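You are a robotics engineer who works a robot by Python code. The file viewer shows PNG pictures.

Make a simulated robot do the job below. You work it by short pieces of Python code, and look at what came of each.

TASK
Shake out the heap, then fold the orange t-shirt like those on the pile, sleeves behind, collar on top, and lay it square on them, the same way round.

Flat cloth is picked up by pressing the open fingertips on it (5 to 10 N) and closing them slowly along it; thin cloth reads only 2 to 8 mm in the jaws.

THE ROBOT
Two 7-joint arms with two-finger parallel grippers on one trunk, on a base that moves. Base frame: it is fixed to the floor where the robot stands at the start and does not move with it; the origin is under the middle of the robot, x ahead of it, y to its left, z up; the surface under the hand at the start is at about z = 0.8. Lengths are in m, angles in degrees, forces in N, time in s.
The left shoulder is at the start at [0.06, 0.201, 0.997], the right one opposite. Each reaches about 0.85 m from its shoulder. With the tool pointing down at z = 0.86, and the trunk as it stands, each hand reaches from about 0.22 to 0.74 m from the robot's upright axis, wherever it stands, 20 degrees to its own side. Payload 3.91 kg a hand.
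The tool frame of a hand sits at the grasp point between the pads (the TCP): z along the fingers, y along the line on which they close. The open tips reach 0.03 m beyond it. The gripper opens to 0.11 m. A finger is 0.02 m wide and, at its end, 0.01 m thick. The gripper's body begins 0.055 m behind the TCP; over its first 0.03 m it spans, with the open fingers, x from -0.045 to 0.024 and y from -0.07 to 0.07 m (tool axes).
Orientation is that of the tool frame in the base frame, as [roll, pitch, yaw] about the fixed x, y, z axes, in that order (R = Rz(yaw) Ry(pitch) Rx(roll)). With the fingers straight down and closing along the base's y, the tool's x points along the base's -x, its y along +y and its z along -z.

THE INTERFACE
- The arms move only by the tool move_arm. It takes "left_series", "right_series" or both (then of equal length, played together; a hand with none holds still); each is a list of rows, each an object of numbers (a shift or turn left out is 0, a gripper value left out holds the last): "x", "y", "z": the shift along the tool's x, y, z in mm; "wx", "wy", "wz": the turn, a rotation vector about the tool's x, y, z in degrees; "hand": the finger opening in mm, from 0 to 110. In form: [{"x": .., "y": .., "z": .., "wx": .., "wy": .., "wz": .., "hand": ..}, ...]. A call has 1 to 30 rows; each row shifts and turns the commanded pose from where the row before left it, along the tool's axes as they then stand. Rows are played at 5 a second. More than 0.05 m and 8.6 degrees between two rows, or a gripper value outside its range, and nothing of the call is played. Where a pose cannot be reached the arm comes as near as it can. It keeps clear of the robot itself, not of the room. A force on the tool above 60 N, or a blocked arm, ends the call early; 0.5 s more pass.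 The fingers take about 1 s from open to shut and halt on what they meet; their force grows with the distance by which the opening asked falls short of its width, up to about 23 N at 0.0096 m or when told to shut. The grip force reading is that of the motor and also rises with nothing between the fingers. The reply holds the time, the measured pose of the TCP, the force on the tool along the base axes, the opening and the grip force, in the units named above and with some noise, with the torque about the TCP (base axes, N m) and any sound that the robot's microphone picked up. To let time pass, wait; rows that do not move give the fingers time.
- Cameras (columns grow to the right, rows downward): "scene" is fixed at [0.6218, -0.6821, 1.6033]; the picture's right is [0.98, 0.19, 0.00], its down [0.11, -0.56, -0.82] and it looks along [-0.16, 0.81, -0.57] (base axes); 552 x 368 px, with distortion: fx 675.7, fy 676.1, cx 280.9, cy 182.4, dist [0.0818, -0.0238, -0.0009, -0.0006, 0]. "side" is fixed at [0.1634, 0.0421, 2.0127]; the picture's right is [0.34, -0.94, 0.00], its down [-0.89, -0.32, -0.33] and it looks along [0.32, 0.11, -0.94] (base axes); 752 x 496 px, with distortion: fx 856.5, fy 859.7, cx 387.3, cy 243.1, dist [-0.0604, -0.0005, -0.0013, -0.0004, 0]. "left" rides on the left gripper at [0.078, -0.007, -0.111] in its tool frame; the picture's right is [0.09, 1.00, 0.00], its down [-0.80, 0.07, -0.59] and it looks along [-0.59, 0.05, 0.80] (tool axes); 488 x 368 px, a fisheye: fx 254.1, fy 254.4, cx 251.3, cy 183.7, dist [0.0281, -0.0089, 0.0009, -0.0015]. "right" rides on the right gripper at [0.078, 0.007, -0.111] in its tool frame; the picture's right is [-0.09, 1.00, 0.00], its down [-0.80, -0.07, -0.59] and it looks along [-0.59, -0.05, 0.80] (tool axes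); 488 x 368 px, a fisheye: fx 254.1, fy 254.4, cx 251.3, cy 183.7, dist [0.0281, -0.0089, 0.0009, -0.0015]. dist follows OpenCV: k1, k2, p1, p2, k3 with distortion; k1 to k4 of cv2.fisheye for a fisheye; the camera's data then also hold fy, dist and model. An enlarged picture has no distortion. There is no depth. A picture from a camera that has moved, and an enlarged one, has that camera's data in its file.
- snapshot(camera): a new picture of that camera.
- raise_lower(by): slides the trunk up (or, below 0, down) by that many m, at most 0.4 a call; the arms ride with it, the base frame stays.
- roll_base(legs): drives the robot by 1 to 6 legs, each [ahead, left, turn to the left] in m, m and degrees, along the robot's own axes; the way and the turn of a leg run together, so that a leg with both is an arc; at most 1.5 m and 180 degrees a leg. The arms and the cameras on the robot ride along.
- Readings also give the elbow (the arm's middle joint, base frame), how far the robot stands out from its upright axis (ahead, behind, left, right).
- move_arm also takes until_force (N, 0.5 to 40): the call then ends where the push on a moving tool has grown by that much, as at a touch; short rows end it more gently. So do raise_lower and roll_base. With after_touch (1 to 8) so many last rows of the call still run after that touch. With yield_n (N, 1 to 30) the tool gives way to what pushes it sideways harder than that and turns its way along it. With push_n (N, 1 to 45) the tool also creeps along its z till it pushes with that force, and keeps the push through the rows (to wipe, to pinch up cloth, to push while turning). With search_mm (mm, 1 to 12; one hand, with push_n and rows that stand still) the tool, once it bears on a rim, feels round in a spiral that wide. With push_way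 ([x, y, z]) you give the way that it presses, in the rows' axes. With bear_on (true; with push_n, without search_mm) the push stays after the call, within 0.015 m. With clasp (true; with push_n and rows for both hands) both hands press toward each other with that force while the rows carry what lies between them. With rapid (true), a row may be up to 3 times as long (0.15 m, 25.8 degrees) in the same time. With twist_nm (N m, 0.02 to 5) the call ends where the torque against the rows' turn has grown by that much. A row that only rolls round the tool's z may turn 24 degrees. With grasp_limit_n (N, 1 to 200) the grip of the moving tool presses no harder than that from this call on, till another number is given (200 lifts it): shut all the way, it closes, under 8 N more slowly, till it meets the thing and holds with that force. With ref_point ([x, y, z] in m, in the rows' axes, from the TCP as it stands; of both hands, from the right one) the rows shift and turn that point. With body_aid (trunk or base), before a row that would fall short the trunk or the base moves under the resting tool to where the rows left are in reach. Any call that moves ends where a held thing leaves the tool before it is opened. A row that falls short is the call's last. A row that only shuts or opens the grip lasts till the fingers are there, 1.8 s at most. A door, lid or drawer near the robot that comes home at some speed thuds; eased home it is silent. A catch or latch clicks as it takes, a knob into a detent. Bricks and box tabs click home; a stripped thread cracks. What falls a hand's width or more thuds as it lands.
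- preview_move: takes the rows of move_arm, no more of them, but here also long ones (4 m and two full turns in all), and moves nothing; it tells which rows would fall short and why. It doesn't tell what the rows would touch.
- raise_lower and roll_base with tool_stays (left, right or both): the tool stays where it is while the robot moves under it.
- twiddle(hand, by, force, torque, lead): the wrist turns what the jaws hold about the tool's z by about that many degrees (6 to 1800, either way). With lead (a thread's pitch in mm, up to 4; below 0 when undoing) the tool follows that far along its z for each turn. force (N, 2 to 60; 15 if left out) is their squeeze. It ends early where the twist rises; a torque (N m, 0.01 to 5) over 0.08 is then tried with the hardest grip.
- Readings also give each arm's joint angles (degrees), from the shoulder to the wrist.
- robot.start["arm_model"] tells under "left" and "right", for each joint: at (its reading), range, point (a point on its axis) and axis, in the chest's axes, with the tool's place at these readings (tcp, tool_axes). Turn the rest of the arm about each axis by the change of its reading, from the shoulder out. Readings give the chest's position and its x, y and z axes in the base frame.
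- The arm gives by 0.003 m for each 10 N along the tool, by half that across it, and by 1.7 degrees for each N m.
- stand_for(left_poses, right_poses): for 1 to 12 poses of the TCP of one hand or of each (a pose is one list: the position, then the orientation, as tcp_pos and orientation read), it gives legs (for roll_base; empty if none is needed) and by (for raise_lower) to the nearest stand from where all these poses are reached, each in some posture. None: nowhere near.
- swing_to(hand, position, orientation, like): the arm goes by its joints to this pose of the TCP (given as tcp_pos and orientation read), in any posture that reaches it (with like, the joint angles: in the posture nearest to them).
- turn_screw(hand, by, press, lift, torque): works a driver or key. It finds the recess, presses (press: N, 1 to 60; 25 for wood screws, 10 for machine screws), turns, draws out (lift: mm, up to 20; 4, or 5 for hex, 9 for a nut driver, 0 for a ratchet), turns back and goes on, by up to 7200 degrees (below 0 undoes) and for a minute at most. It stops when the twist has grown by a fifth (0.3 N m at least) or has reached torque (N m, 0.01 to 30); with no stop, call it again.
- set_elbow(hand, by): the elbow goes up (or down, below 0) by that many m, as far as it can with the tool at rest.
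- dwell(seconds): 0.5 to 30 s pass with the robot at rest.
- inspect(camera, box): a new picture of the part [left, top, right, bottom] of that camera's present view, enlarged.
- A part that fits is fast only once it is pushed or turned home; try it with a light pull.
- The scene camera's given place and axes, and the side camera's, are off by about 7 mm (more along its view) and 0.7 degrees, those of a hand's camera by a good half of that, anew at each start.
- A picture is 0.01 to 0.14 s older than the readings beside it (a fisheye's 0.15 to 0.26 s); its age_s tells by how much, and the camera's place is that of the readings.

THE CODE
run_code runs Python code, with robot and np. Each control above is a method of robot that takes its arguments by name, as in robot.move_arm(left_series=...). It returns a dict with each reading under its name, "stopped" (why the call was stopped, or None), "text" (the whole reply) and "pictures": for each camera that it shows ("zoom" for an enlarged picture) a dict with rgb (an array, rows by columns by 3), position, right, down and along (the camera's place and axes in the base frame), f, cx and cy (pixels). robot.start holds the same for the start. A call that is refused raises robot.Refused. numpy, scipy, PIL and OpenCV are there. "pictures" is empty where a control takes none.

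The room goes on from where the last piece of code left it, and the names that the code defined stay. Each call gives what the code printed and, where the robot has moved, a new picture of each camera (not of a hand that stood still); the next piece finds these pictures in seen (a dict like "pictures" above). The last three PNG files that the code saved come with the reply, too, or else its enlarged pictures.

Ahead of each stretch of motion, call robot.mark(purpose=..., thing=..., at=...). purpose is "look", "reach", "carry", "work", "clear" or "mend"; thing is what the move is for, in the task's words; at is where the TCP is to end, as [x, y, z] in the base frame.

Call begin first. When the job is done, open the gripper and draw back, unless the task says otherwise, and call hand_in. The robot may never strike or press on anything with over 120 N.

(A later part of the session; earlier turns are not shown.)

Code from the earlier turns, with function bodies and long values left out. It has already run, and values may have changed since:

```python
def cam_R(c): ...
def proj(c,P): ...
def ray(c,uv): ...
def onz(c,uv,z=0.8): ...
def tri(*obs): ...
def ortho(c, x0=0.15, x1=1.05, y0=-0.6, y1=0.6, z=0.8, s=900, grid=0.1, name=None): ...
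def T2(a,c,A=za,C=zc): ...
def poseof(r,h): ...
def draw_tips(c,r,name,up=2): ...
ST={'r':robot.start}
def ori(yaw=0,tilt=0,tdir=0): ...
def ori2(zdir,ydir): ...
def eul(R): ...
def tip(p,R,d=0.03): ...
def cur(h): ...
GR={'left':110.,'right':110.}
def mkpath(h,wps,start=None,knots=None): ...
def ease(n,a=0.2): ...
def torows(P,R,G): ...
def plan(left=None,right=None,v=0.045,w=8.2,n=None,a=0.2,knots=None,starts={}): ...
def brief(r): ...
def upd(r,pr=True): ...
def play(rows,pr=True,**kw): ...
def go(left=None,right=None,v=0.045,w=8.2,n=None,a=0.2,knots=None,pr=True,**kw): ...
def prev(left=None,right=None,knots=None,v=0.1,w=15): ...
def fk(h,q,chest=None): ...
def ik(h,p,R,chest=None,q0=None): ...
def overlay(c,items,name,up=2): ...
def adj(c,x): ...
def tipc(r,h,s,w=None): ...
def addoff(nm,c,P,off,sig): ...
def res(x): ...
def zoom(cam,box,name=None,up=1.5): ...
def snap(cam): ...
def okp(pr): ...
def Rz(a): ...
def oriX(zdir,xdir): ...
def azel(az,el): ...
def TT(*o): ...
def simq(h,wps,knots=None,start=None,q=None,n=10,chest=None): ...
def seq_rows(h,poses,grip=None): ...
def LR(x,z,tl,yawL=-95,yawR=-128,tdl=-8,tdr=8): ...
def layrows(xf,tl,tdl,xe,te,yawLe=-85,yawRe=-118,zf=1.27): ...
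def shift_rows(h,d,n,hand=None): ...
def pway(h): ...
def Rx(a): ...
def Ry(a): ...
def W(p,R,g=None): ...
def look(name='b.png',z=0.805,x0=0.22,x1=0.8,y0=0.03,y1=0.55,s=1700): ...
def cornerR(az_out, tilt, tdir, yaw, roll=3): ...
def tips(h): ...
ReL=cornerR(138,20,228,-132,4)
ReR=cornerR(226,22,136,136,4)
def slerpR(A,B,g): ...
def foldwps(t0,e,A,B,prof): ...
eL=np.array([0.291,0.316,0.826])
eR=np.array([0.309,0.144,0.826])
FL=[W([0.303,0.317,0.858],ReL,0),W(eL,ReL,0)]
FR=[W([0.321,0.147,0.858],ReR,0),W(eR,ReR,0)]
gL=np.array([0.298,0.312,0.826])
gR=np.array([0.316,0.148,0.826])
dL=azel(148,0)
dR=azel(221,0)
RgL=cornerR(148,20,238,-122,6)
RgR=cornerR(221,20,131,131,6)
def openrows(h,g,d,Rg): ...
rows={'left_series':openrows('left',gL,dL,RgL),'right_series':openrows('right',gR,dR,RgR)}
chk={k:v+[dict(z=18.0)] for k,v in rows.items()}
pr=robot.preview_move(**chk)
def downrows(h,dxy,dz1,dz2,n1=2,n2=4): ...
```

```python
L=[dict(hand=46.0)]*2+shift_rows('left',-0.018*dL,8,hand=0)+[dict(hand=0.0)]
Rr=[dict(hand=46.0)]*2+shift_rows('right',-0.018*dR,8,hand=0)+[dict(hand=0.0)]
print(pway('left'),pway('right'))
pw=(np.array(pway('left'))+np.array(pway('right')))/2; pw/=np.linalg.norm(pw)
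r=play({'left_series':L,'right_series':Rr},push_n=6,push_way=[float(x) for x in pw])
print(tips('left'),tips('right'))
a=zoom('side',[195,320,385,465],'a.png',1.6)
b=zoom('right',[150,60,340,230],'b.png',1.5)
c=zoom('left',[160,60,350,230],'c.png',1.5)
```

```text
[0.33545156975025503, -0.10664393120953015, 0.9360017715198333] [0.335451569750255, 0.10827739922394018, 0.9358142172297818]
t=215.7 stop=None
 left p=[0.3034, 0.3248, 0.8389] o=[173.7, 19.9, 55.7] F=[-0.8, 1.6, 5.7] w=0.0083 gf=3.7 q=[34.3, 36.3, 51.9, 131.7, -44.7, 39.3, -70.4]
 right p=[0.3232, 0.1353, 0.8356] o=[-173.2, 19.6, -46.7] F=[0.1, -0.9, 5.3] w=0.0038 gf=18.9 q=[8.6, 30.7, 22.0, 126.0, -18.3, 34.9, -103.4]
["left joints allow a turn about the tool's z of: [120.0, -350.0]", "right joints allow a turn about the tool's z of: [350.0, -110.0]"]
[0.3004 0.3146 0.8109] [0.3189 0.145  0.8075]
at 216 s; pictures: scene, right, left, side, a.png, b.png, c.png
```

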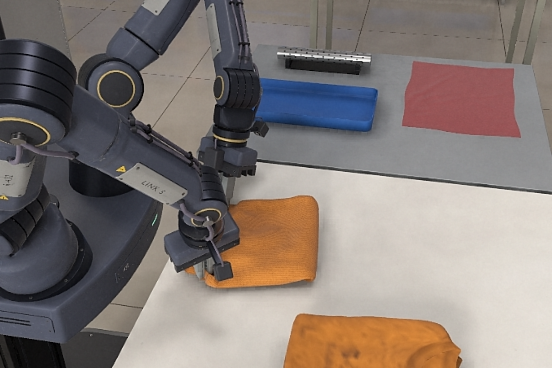

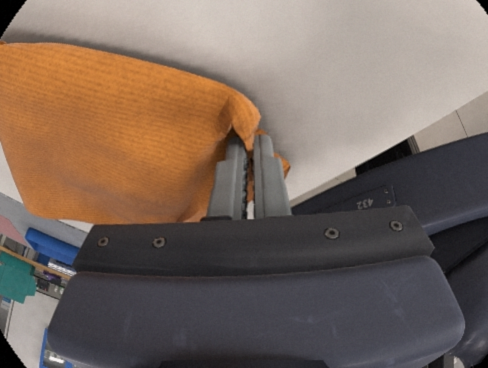

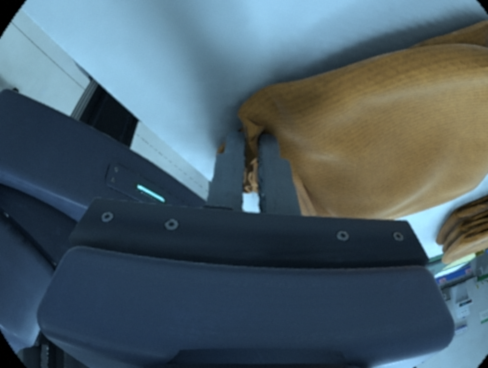

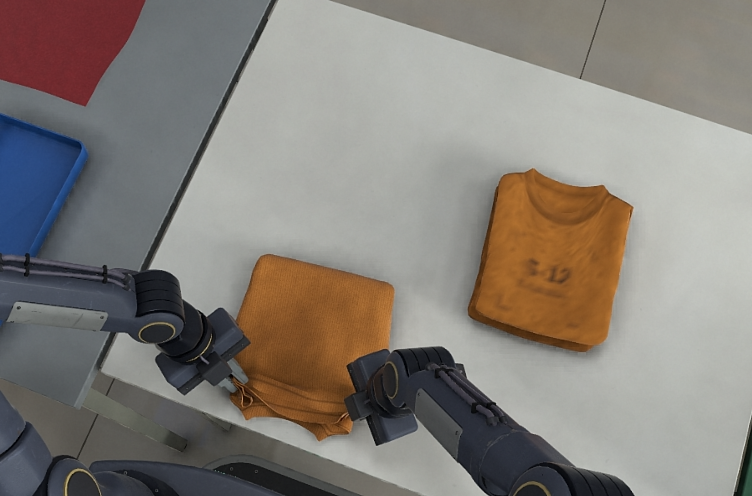

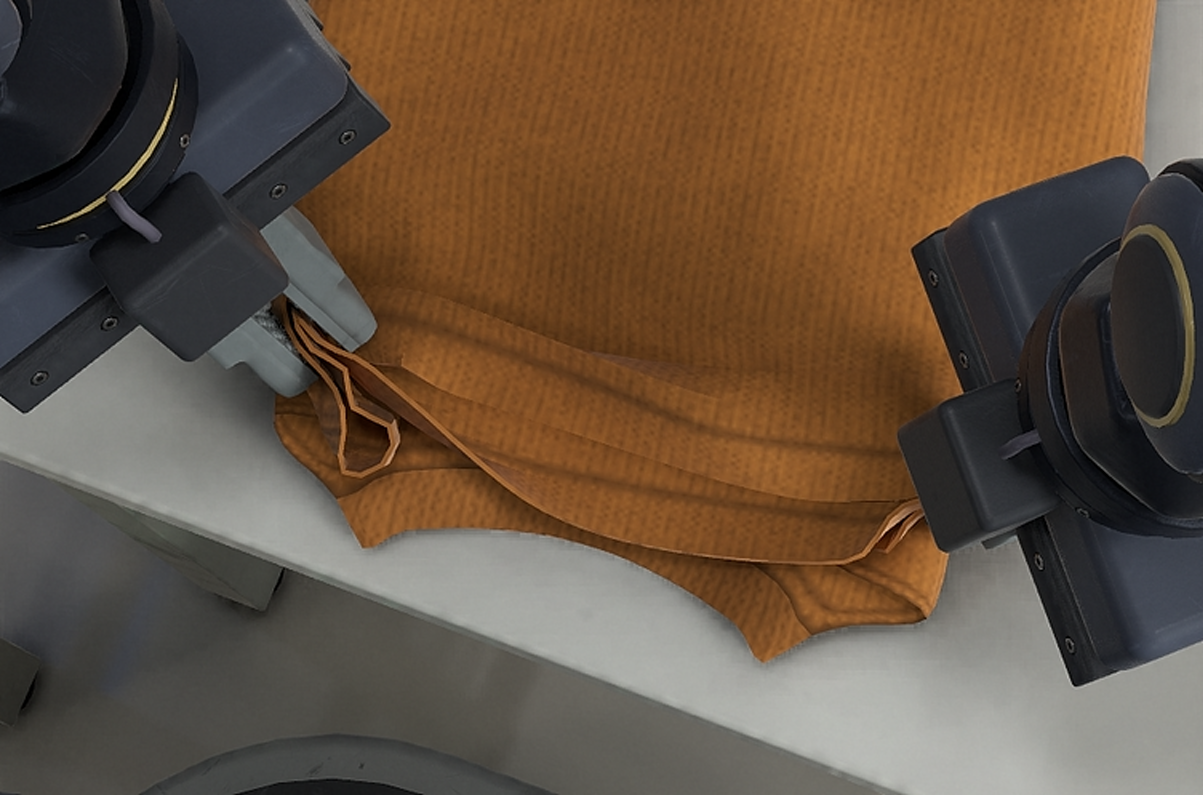

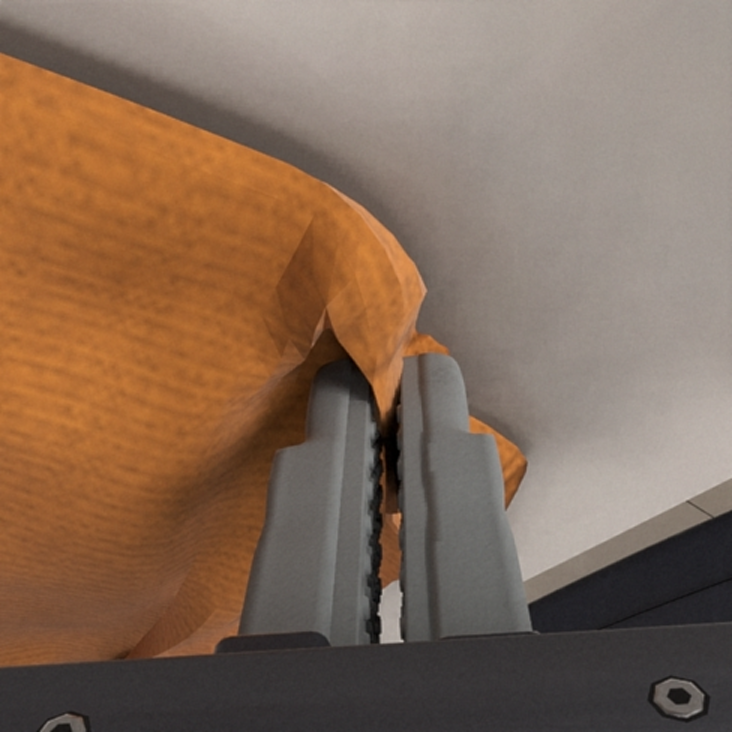

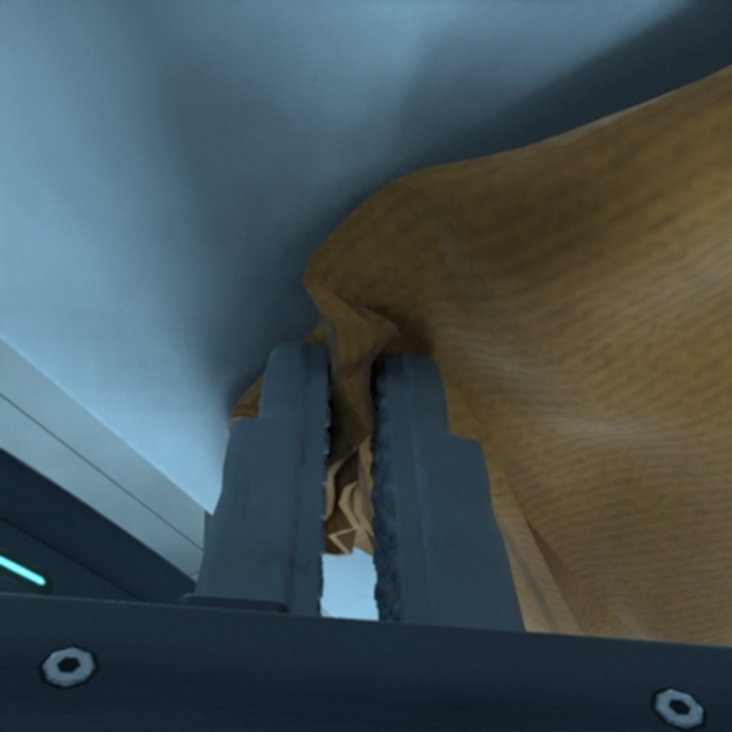

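```python
raw=look('c.png',z=0.805,x0=0.23,x1=0.40,y0=0.09,y1=0.38,s=4000)
b=zoom('scene',[165,225,255,300],'b.png',1.6)
print(ST['r']['left_grip_width'])
```

```text
0.0083
at 216 s; pictures: c.png, b.png
```

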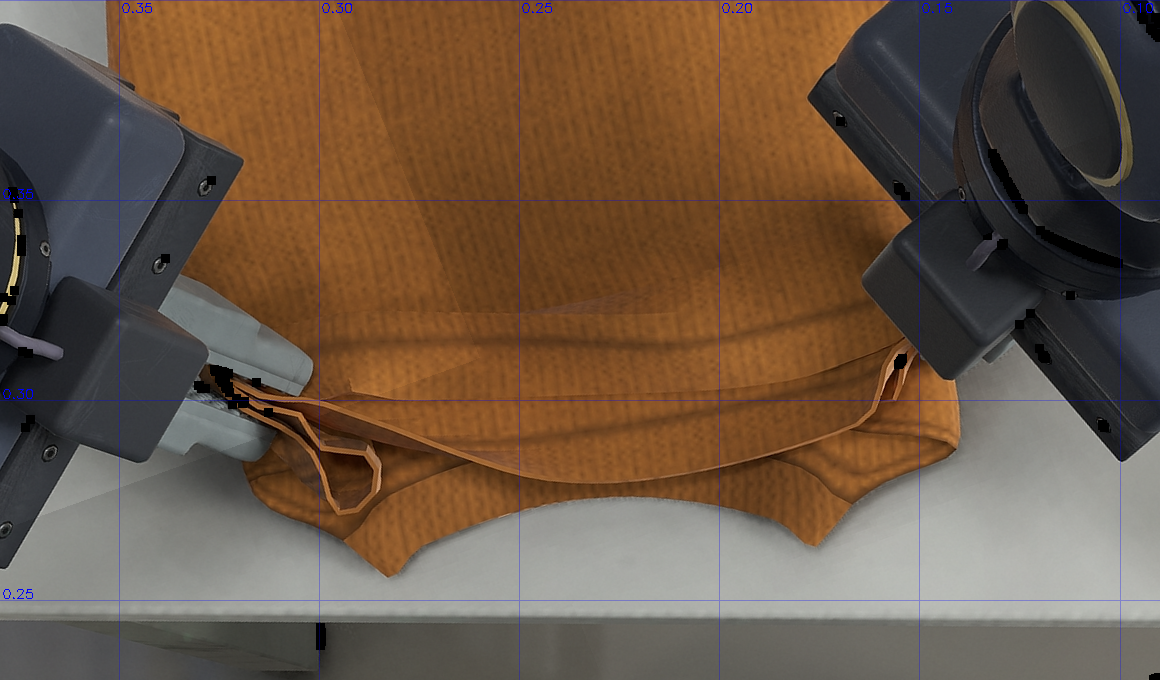

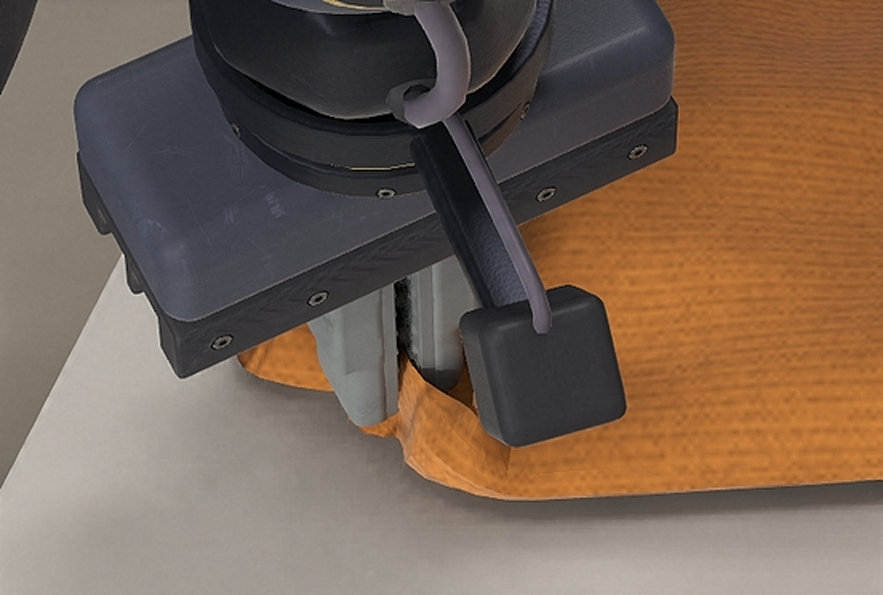

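```python
gL=np.array([0.299,0.299,0.0]); gR=np.array([0.308,0.161,0.0])
azL,azR=155,208
dL=azel(azL,0); dR=azel(azR,0)
for lean in (6,8,10):
    RgL=cornerR(azL,lean,azL+90,azL-270,12); RgR=cornerR(azR,lean,azR-90,azR-90,12)
    up_=np.array([0,0,1.])
    wl=[W(gL+dL*0.023+up_*0.832,RgL,46),W(gL+dL*0.023+up_*0.808,RgL,46),W(gL+dL*0.004+up_*0.806,RgL,4)]
    wr=[W(gR+dR*0.023+up_*0.832,RgR,46),W(gR+dR*0.023+up_*0.808,RgR,46),W(gR+dR*0.004+up_*0.806,RgR,4)]
    print(lean); pr=prev(wl,wr,v=0.008,w=4)
    simq('left',wl,n=3); simq('right',wr,n=3)
print(RgL.round(3),RgR.round(3))
```

```text
6
every row is in reach
left [0.2828 0.3174 0.8579] [ 27.  27.  51. 138. -48.  35. -56.] 0.0
left [0.274  0.3142 0.8612] [ 16.  23.  47. 142. -58.  33. -36.] 0.0
left [0.2911 0.3062 0.8352] [ 11.  31.  39. 140. -72.  32. -25.] 0.0
right [0.2965 0.1415 0.857 ] [ -2.  22.  18. 134. -22.  29. -87.] 0.0
right [0.2841 0.1444 0.8612] [-16.  18.  10. 140. -34.  24. -64.] 0.0
right [0.3005 0.1534 0.8352] [-25.  26.  -0. 138. -42.  17. -55.] 0.0
8
every row is in reach
left [0.2827 0.3179 0.8581] [ 28.  27.  52. 138. -47.  34. -58.] 0.0
left [0.2743 0.3151 0.8611] [ 18.  22.  47. 142. -57.  32. -39.] 0.0
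left [0.2915 0.3071 0.8351] [ 13.  30.  39. 140. -70.  30. -29.] 0.0
right [0.2965 0.141  0.8571] [ -0.  22.  19. 134. -21.  29. -89.] 0.0
right [0.2845 0.1436 0.861 ] [-14.  18.  11. 140. -31.  23. -68.] 0.0
right [0.301  0.1525 0.8351] [-21.  26.   2. 138. -38.  16. -61.] 0.0
10
every row is in reach
left [0.2826 0.3184 0.8582] [ 29.  27.  52. 138. -46.  34. -59.] 0.0
left [0.2748 0.316  0.8608] [ 21.  22.  48. 142. -55.  30. -43.] 0.0
left [0.292  0.308  0.8349] [ 15.  30.  40. 140. -68.  28. -33.] 0.0
right [0.2965 0.1405 0.8571] [  1.  22.  20. 134. -20.  29. -90.] 0.0
right [0.2849 0.1427 0.8609] [-10.  18.  12. 140. -28.  23. -72.] 0.0
right [0.3015 0.1516 0.8349] [-17.  26.   4. 138. -34.  16. -67.] 0.0
[[ 0.449  0.887  0.112]
 [ 0.877 -0.413 -0.244]
 [-0.17   0.208 -0.963]] [[ 0.494 -0.864  0.099]
 [-0.853 -0.459  0.249]
 [-0.17  -0.208 -0.963]]
at 216 s; pictures: scene, side
```

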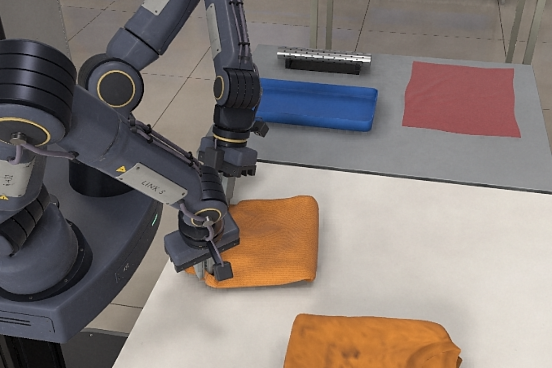

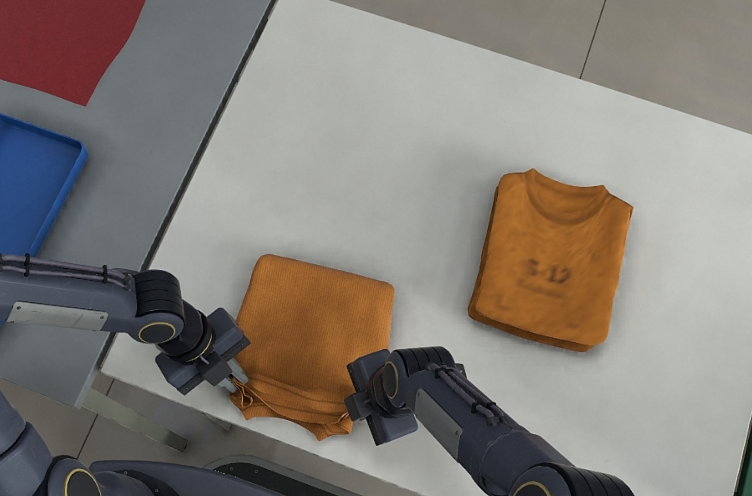

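```python
RgL=cornerR(azL,9,azL+90,azL-270,12); RgR=cornerR(azR,9,azR-90,azR-90,12)
def reopen(h,g,d,Rg):
    t0=tips(h); A=cur(h)[1]; w0=ST['r'][h+'_grip_width']
    pad0=t0-d*w0/2
    #      z     gap(actual) hand  pad-frac  turn
    st=[(0.818,w0,0,0,0.1),(0.824,w0,12,0,0.25),(0.826,0.010,21,0,0.4),(0.828,0.018,30,0,0.55),(0.831,0.027,39,0.05,0.7),(0.834,0.036,46,0.3,0.85),(0.834,0.044,46,0.7,0.95),(0.830,0.046,46,1,1),(0.824,0.046,46,1,1)]
    poses=[]
    for z,gap,hd,f,t in st:
        R=slerpR(A,Rg,t); p=pad0+(g-pad0)*f+d*gap/2*0.98; p[2]=z; poses.append((tip(p,R),R))
    rows=seq_rows(h,poses)
    for r_,s_ in zip(rows,st): r_['hand']=float(s_[2])
    return rows
rows={'left_series':reopen('left',gL,dL,RgL),'right_series':reopen('right',gR,dR,RgR)}
pr=robot.preview_move(**rows); print(pr['text'])
if okp(pr):
    robot.mark(purpose='mend',thing='grip the shoulder corners of the orange t-shirt anew, together with the hem',at=[0.29,0.23,0.836])
    play(rows)
    print(tips('left'),tips('right'))
    raw=look('a.png',z=0.805,x0=0.23,x1=0.40,y0=0.09,y1=0.38,s=4000)
    b=zoom('right',[120,50,340,240],'b.png',1.5)
    c=zoom('left',[150,50,370,240],'c.png',1.5)
```

```text
every row is in reach
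t=217.9 stop=None
 left p=[0.2749, 0.3151, 0.8511] o=[167.8, 8.8, 63.3] F=[0.3, 0.2, -0.5] w=0.0461 gf=0.0 q=[15.6, 23.5, 43.0, 143.2, -60.5, 28.9, -36.3]
 right p=[0.2846, 0.1434, 0.8519] o=[-168.1, 9.1, -59.9] F=[0.7, -0.4, 0.0] w=0.0457 gf=0.0 q=[-14.5, 19.6, 8.8, 140.6, -33.4, 20.1, -66.1]
["left joints allow a turn about the tool's z of: [150.0, -340.0]", "right joints allow a turn about the tool's z of: [340.0, -140.0]"]
[0.2785 0.3082 0.8221] [0.2876 0.1505 0.8229]
at 218 s; pictures: scene, right, left, side, a.png, b.png, c.png
```

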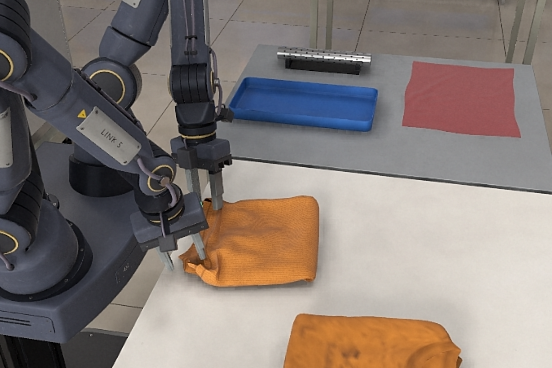

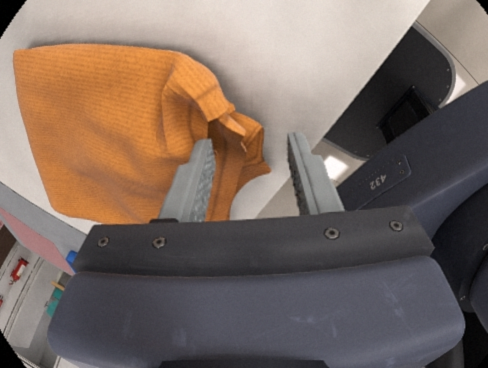

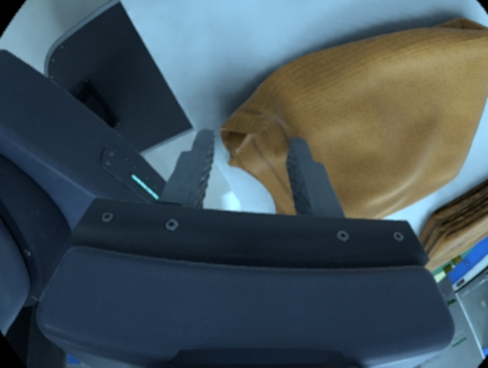

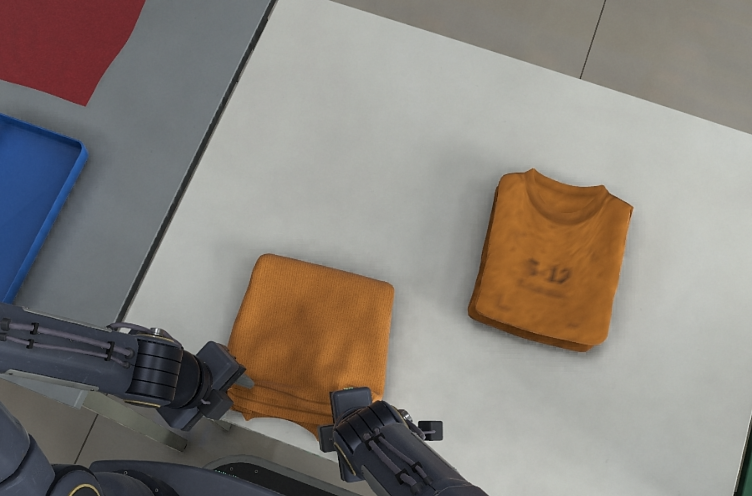

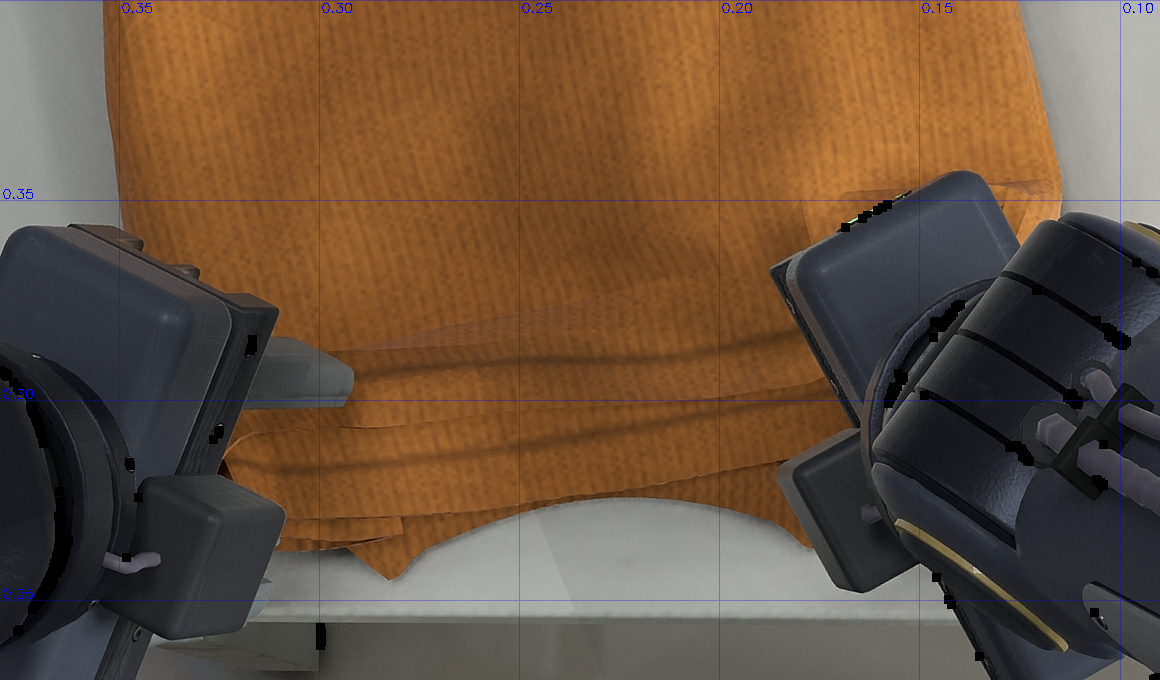

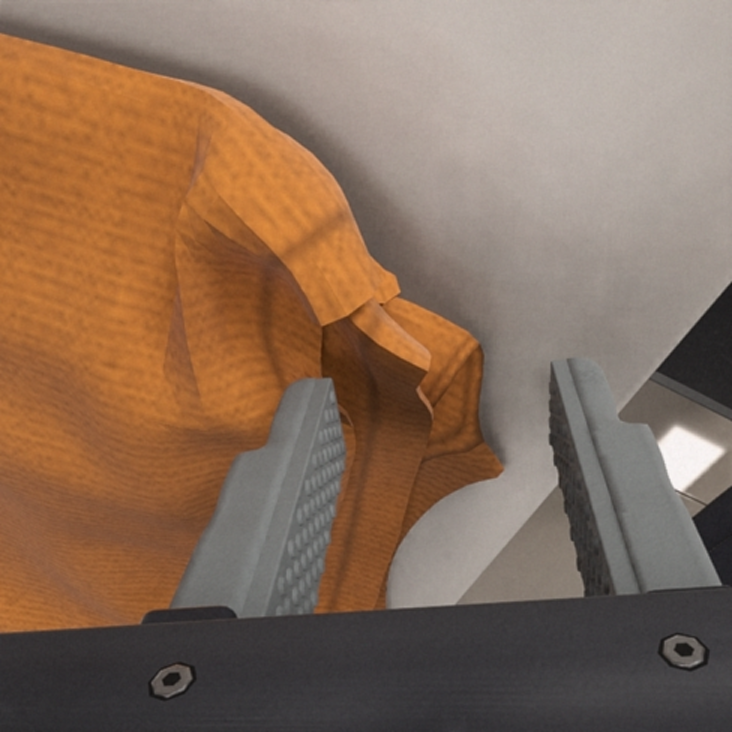

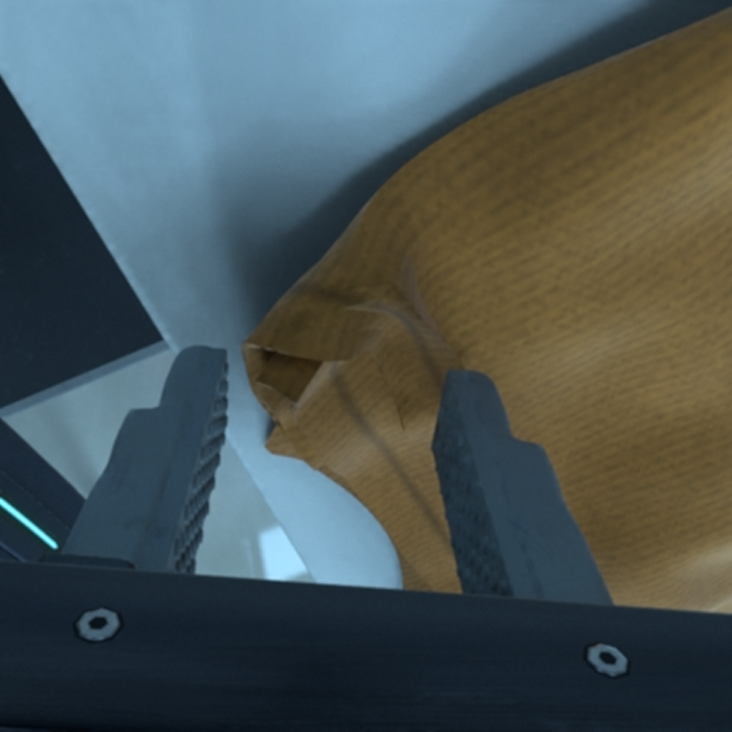

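```python
for z in (0.805,0.815,0.822):
    print(z,'L hem corner',onz(c,(np.array([245,345])+.5)/1.5-.5,z).round(4),onz(c,(np.array([255,395])+.5)/1.5-.5,z).round(4),'collar tip',onz(c,(np.array([267,448])+.5)/1.5-.5,z).round(4),'edge',onz(c,(np.array([165,345])+.5)/1.5-.5,z).round(4))
    print(z,'R sh corner',onz(b,(np.array([478,340])+.5)/1.5-.5,z).round(4),'collar tip',onz(b,(np.array([503,470])+.5)/1.5-.5,z).round(4))
pl,Rl=cur('left'); pr_,Rr_=cur('right')
dz=np.array([0,0,-0.015])
overlay(c,[(pl+dz,Rl,0.046,(255,0,0)),(pl+dz+dL*0.004,Rl,0.054,(0,255,0))],'c.png',1.5)
overlay(b,[(pr_+dz,Rr_,0.046,(255,0,0)),(pr_+dz+np.array([0.005,0,0]),Rr_,0.046,(0,255,0))],'b.png',1.5)
```

```text
0.805 L hem corner [0.2649 0.3209 0.805 ] [0.2611 0.3069 0.805 ] collar tip [0.2568 0.2897 0.805 ] edge [0.2491 0.329  0.805 ]
0.805 R sh corner [0.2867 0.1419 0.805 ] collar tip [0.2632 0.1758 0.805 ]
0.815 L hem corner [0.2667 0.3274 0.815 ] [0.2631 0.3144 0.815 ] collar tip [0.2592 0.2985 0.815 ] edge [0.252  0.3349 0.815 ]
0.815 R sh corner [0.288  0.1351 0.815 ] collar tip [0.2662 0.1667 0.815 ]
0.822 L hem corner [0.2679 0.3319 0.822 ] [0.2645 0.3196 0.822 ] collar tip [0.2608 0.3046 0.822 ] edge [0.254  0.3391 0.822 ]
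0.822 R sh corner [0.289  0.1304 0.822 ] collar tip [0.2683 0.1603 0.822 ]
at 218 s; pictures: c.png, b.png
```

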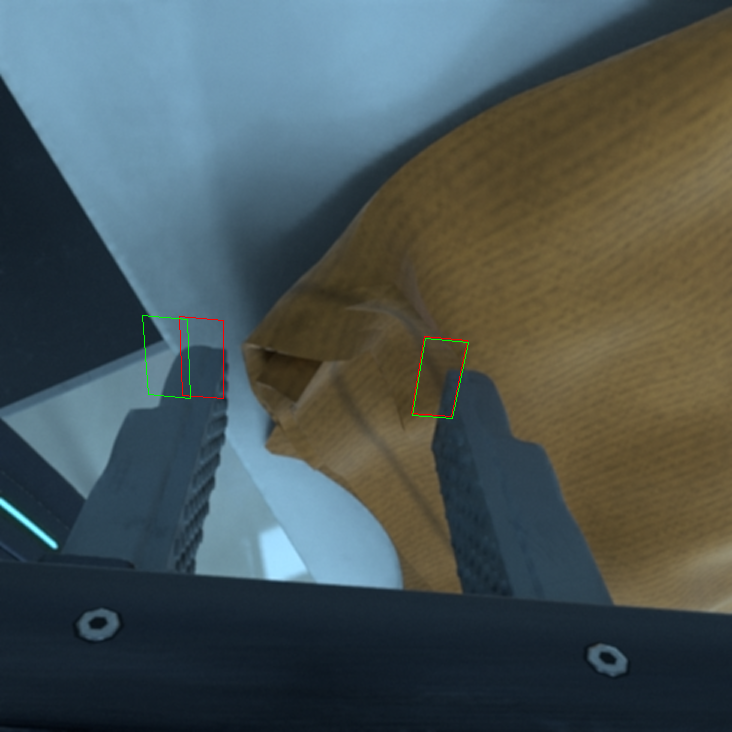

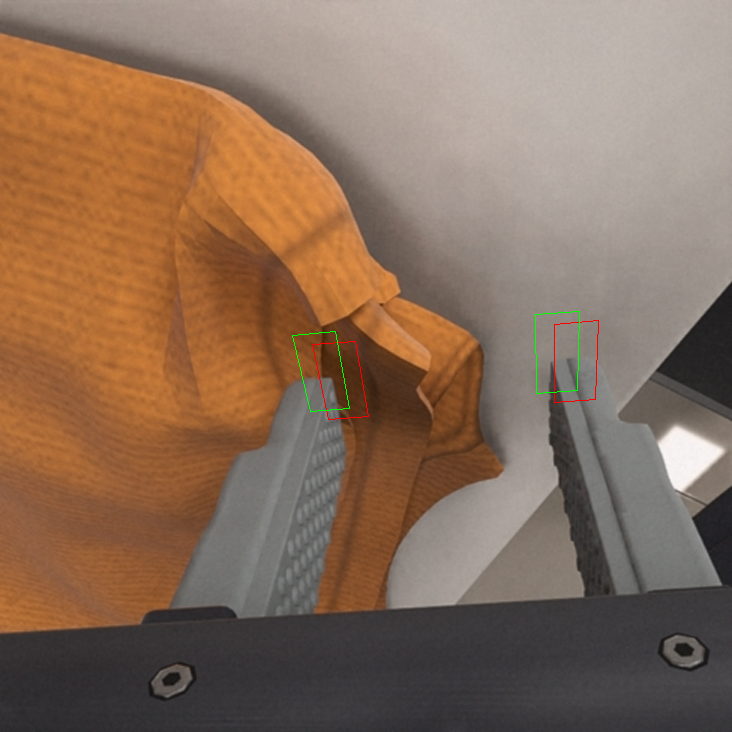

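```python
r=play({'left_series':downrows('left',(0.0,0.0005),0.004,0.014),'right_series':downrows('right',(0.007,-0.001),0.005,0.014)},until_force=4)
print(tips('left'),tips('right'))
b=zoom('right',[120,50,340,240],'b.png',1.5)
c=zoom('left',[150,50,370,240],'c.png',1.5)
a=zoom('scene',[150,215,255,300],'a.png',1.6)
```

```text
t=219.7 stop=stopped in row 6 (right hand): the force on the tool changed by as much as was asked; the commanded pose now lies on the row's line, as far along as the tool got
 left p=[0.2748, 0.3154, 0.8377] o=[167.7, 8.8, 63.3] F=[0.5, 0.2, 0.8] w=0.0461 gf=0.0 q=[12.6, 26.0, 38.4, 143.9, -68.0, 26.8, -30.2]
 right p=[0.2919, 0.1425, 0.8369] o=[-168.2, 9.1, -59.9] F=[1.2, -0.5, 3.1] w=0.0455 gf=0.0 q=[-15.5, 23.3, 5.4, 139.9, -36.9, 16.9, -64.4]
["left joints allow a turn about the tool's z of: [150.0, -340.0]", "right joints allow a turn about the tool's z of: [340.0, -140.0]", "stopped in row 6 (right hand): the force on the tool changed by as much as was asked; the commanded pose now lies on the row's line, as far along as the tool got"]
[0.2785 0.3085 0.8087] [0.2949 0.1496 0.8079]
at 220 s; pictures: scene, right, left, side, b.png, c.png, a.png
```

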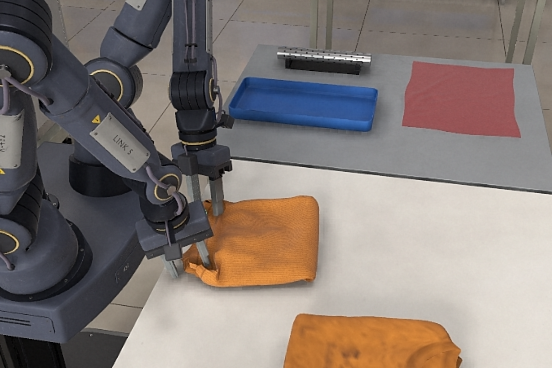

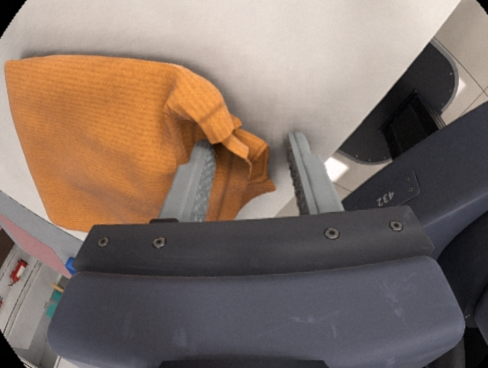

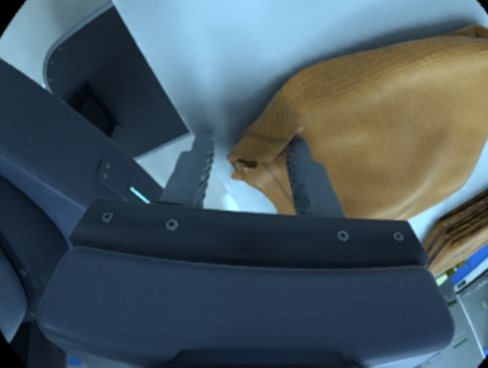

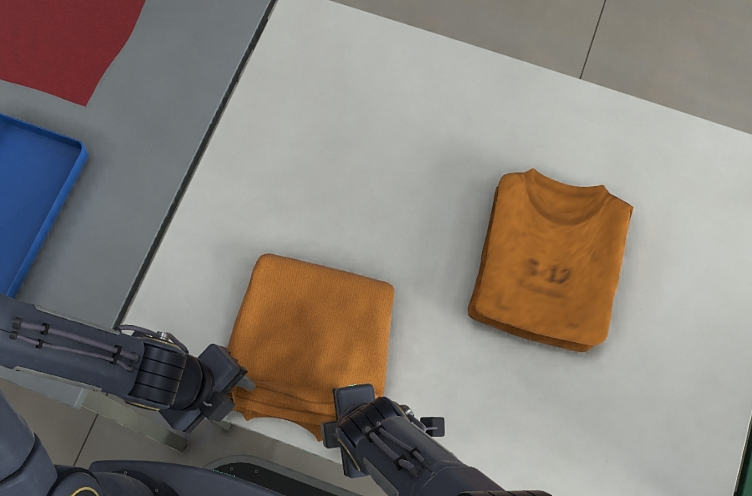

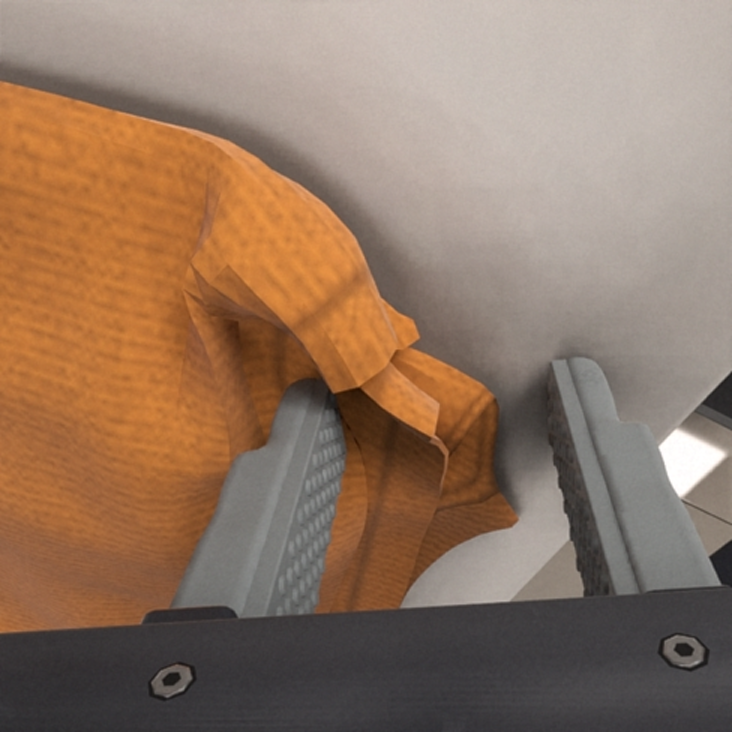

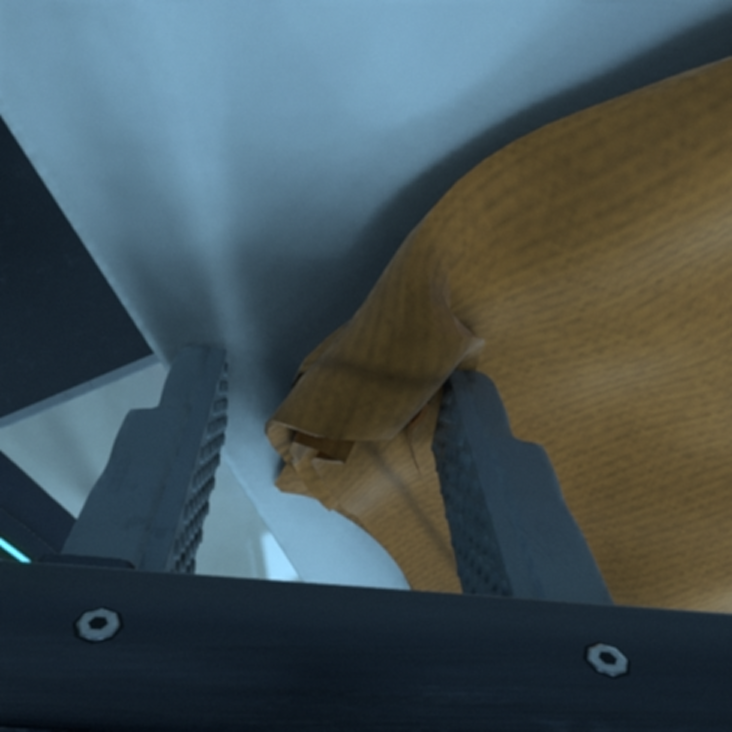

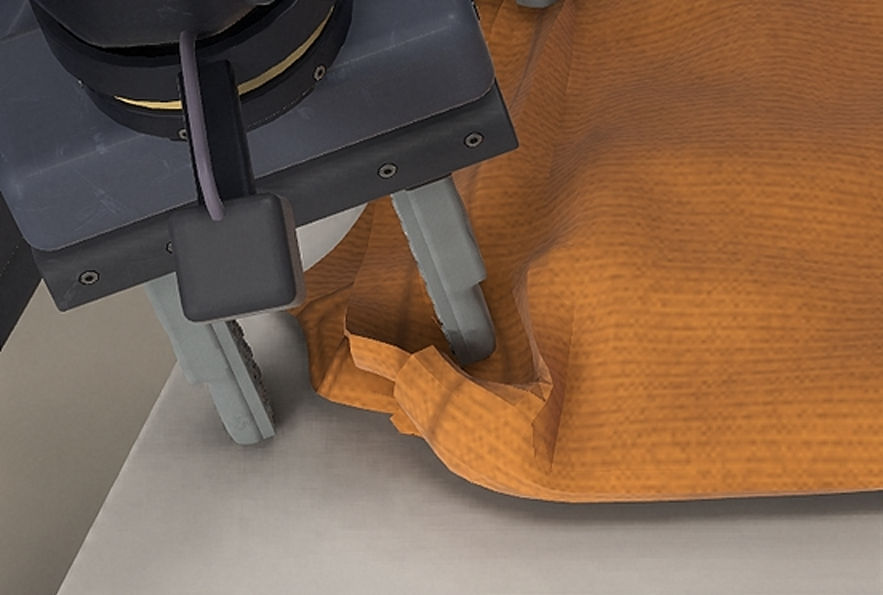

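```python
dn=np.array([0,0,-1.])
L=[dict(hand=46.0)]+shift_rows('left',-0.013*dL+dn*0.004,7,hand=17)+[dict(hand=17.0,x=0.01)]
Rr=[dict(hand=46.0)]+shift_rows('right',-0.013*dR+dn*0.003,7,hand=17)+[dict(hand=17.0,x=0.01)]
pw=(np.array(pway('left'))+np.array(pway('right')))/2; pw/=np.linalg.norm(pw)
r=play({'left_series':L,'right_series':Rr},push_n=8,push_way=[float(x) for x in pw])
print(tips('left'),tips('right'))
b=zoom('right',[150,60,340,230],'b.png',1.5)
c=zoom('left',[160,60,350,230],'c.png',1.5)
a=zoom('scene',[150,215,255,300],'a.png',1.6)
```

```text
t=221.8 stop=None
 left p=[0.2865, 0.3099, 0.8355] o=[167.5, 8.6, 63.2] F=[-0.9, 0.9, 7.9] w=0.0157 gf=1.3 q=[11.5, 28.2, 37.3, 141.6, -69.0, 27.6, -29.9]
 right p=[0.3035, 0.1487, 0.8343] o=[-167.9, 8.6, -60.2] F=[-1.3, -1.3, 9.6] w=0.0155 gf=1.6 q=[-17.1, 25.5, 4.1, 137.7, -38.0, 16.7, -62.7]
["left joints allow a turn about the tool's z of: [150.0, -340.0]", "right joints allow a turn about the tool's z of: [340.0, -140.0]"]
[0.2903 0.3031 0.8065] [0.3068 0.1556 0.8053]
at 222 s; pictures: scene, right, left, side, b.png, c.png, a.png
```

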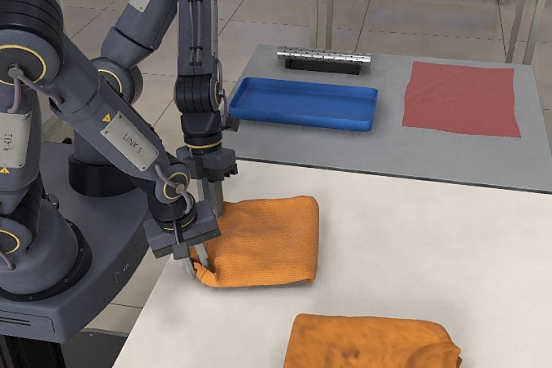

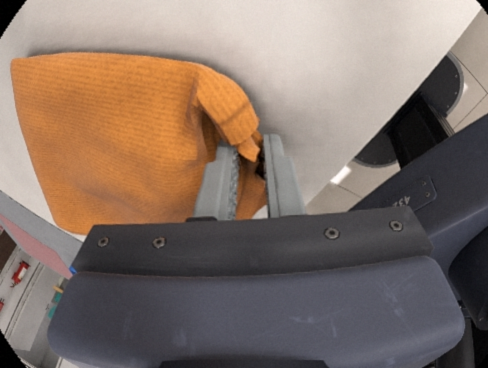

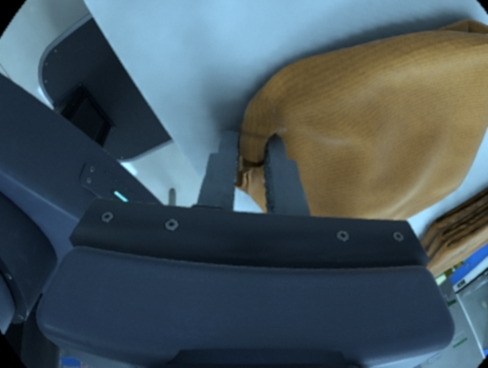

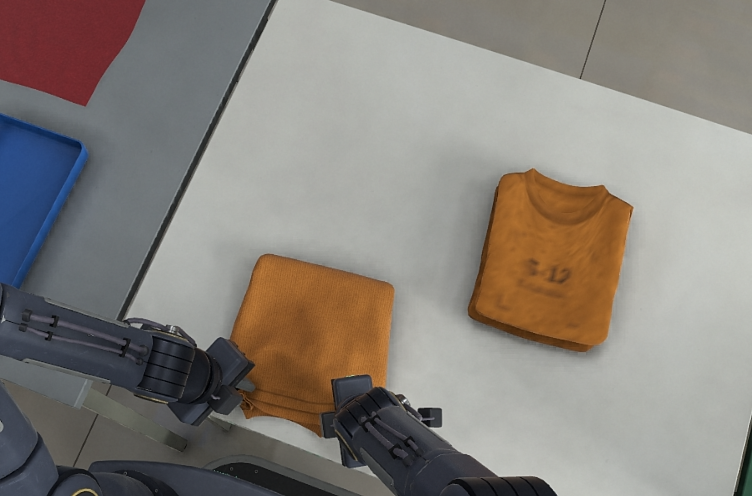

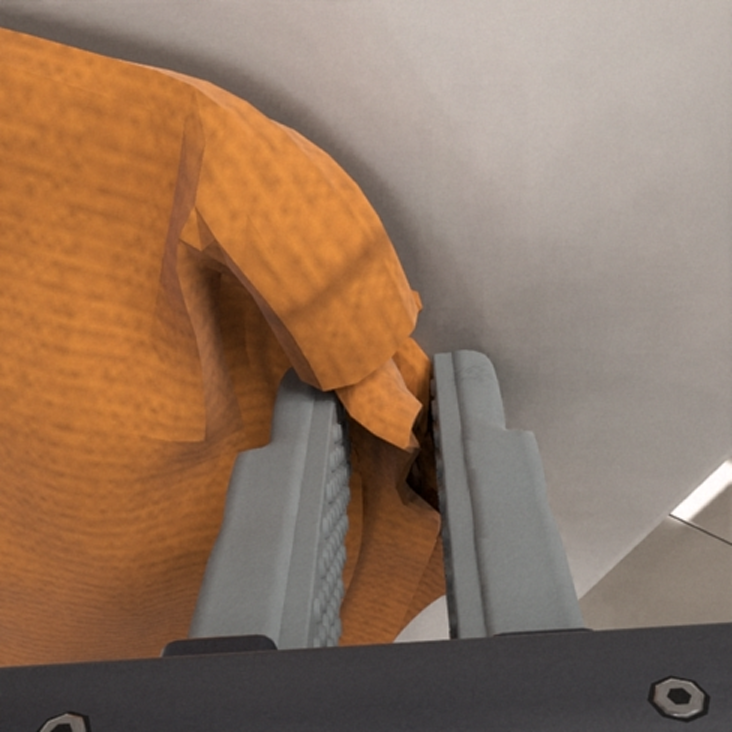

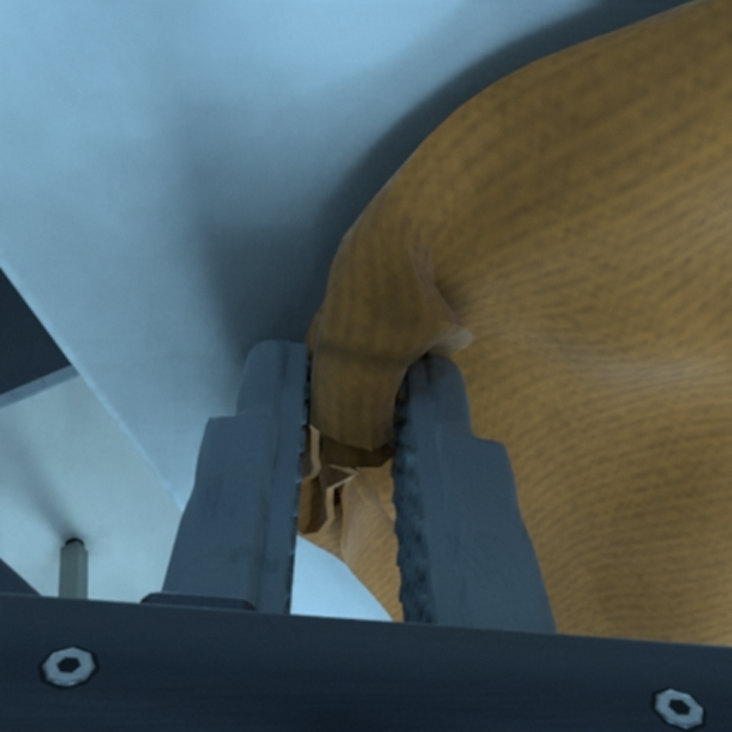

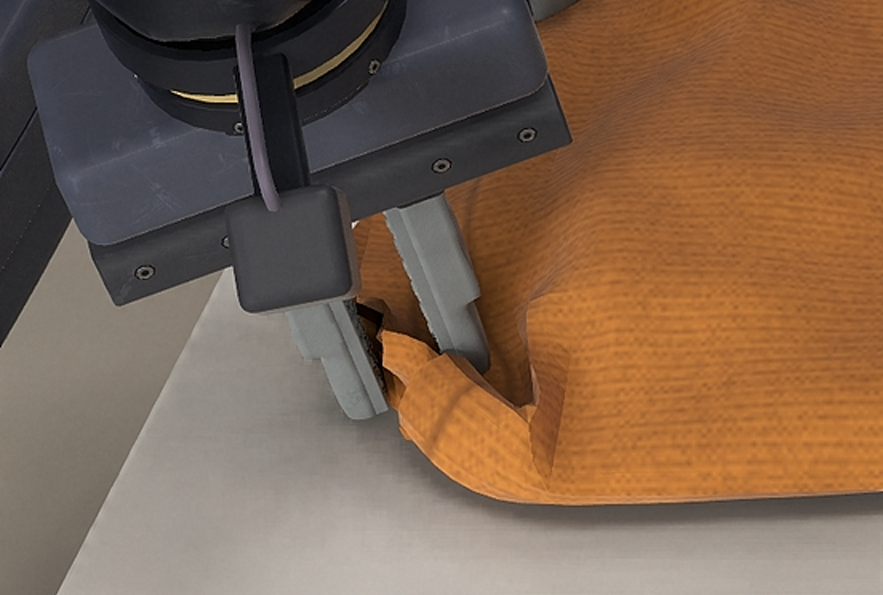

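```python
def closerows(h,d):
    rows=shift_rows(h,-0.003*d,3,hand=0)
    for r_,g in zip(rows,(9,0,0)): r_['hand']=float(g)
    return rows+[dict(hand=0.0)]
r=play({'left_series':closerows('left',dL),'right_series':closerows('right',dR)},push_n=6,push_way=[float(x) for x in pw])
print(tips('left'),tips('right'))
b=zoom('right',[150,60,340,230],'b.png',1.5)
c=zoom('left',[160,60,350,230],'c.png',1.5)
a=zoom('side',[195,340,385,470],'a.png',1.6)
```

```text
t=223.1 stop=None
 left p=[0.2896, 0.3082, 0.8369] o=[167.8, 8.8, 63.2] F=[0.2, 1.4, 5.6] w=0.0041 gf=22.5 q=[11.9, 28.5, 38.0, 140.8, -67.3, 28.3, -31.6]
 right p=[0.3062, 0.1507, 0.8356] o=[-167.6, 8.8, -60.1] F=[-0.1, -1.0, 6.5] w=0.0043 gf=23.0 q=[-16.6, 25.4, 4.8, 137.2, -37.5, 16.9, -63.2]
["left joints allow a turn about the tool's z of: [150.0, -340.0]", "right joints allow a turn about the tool's z of: [340.0, -140.0]"]
[0.2932 0.3013 0.8079] [0.3096 0.1578 0.8066]
at 223 s; pictures: scene, right, left, side, b.png, c.png, a.png
```

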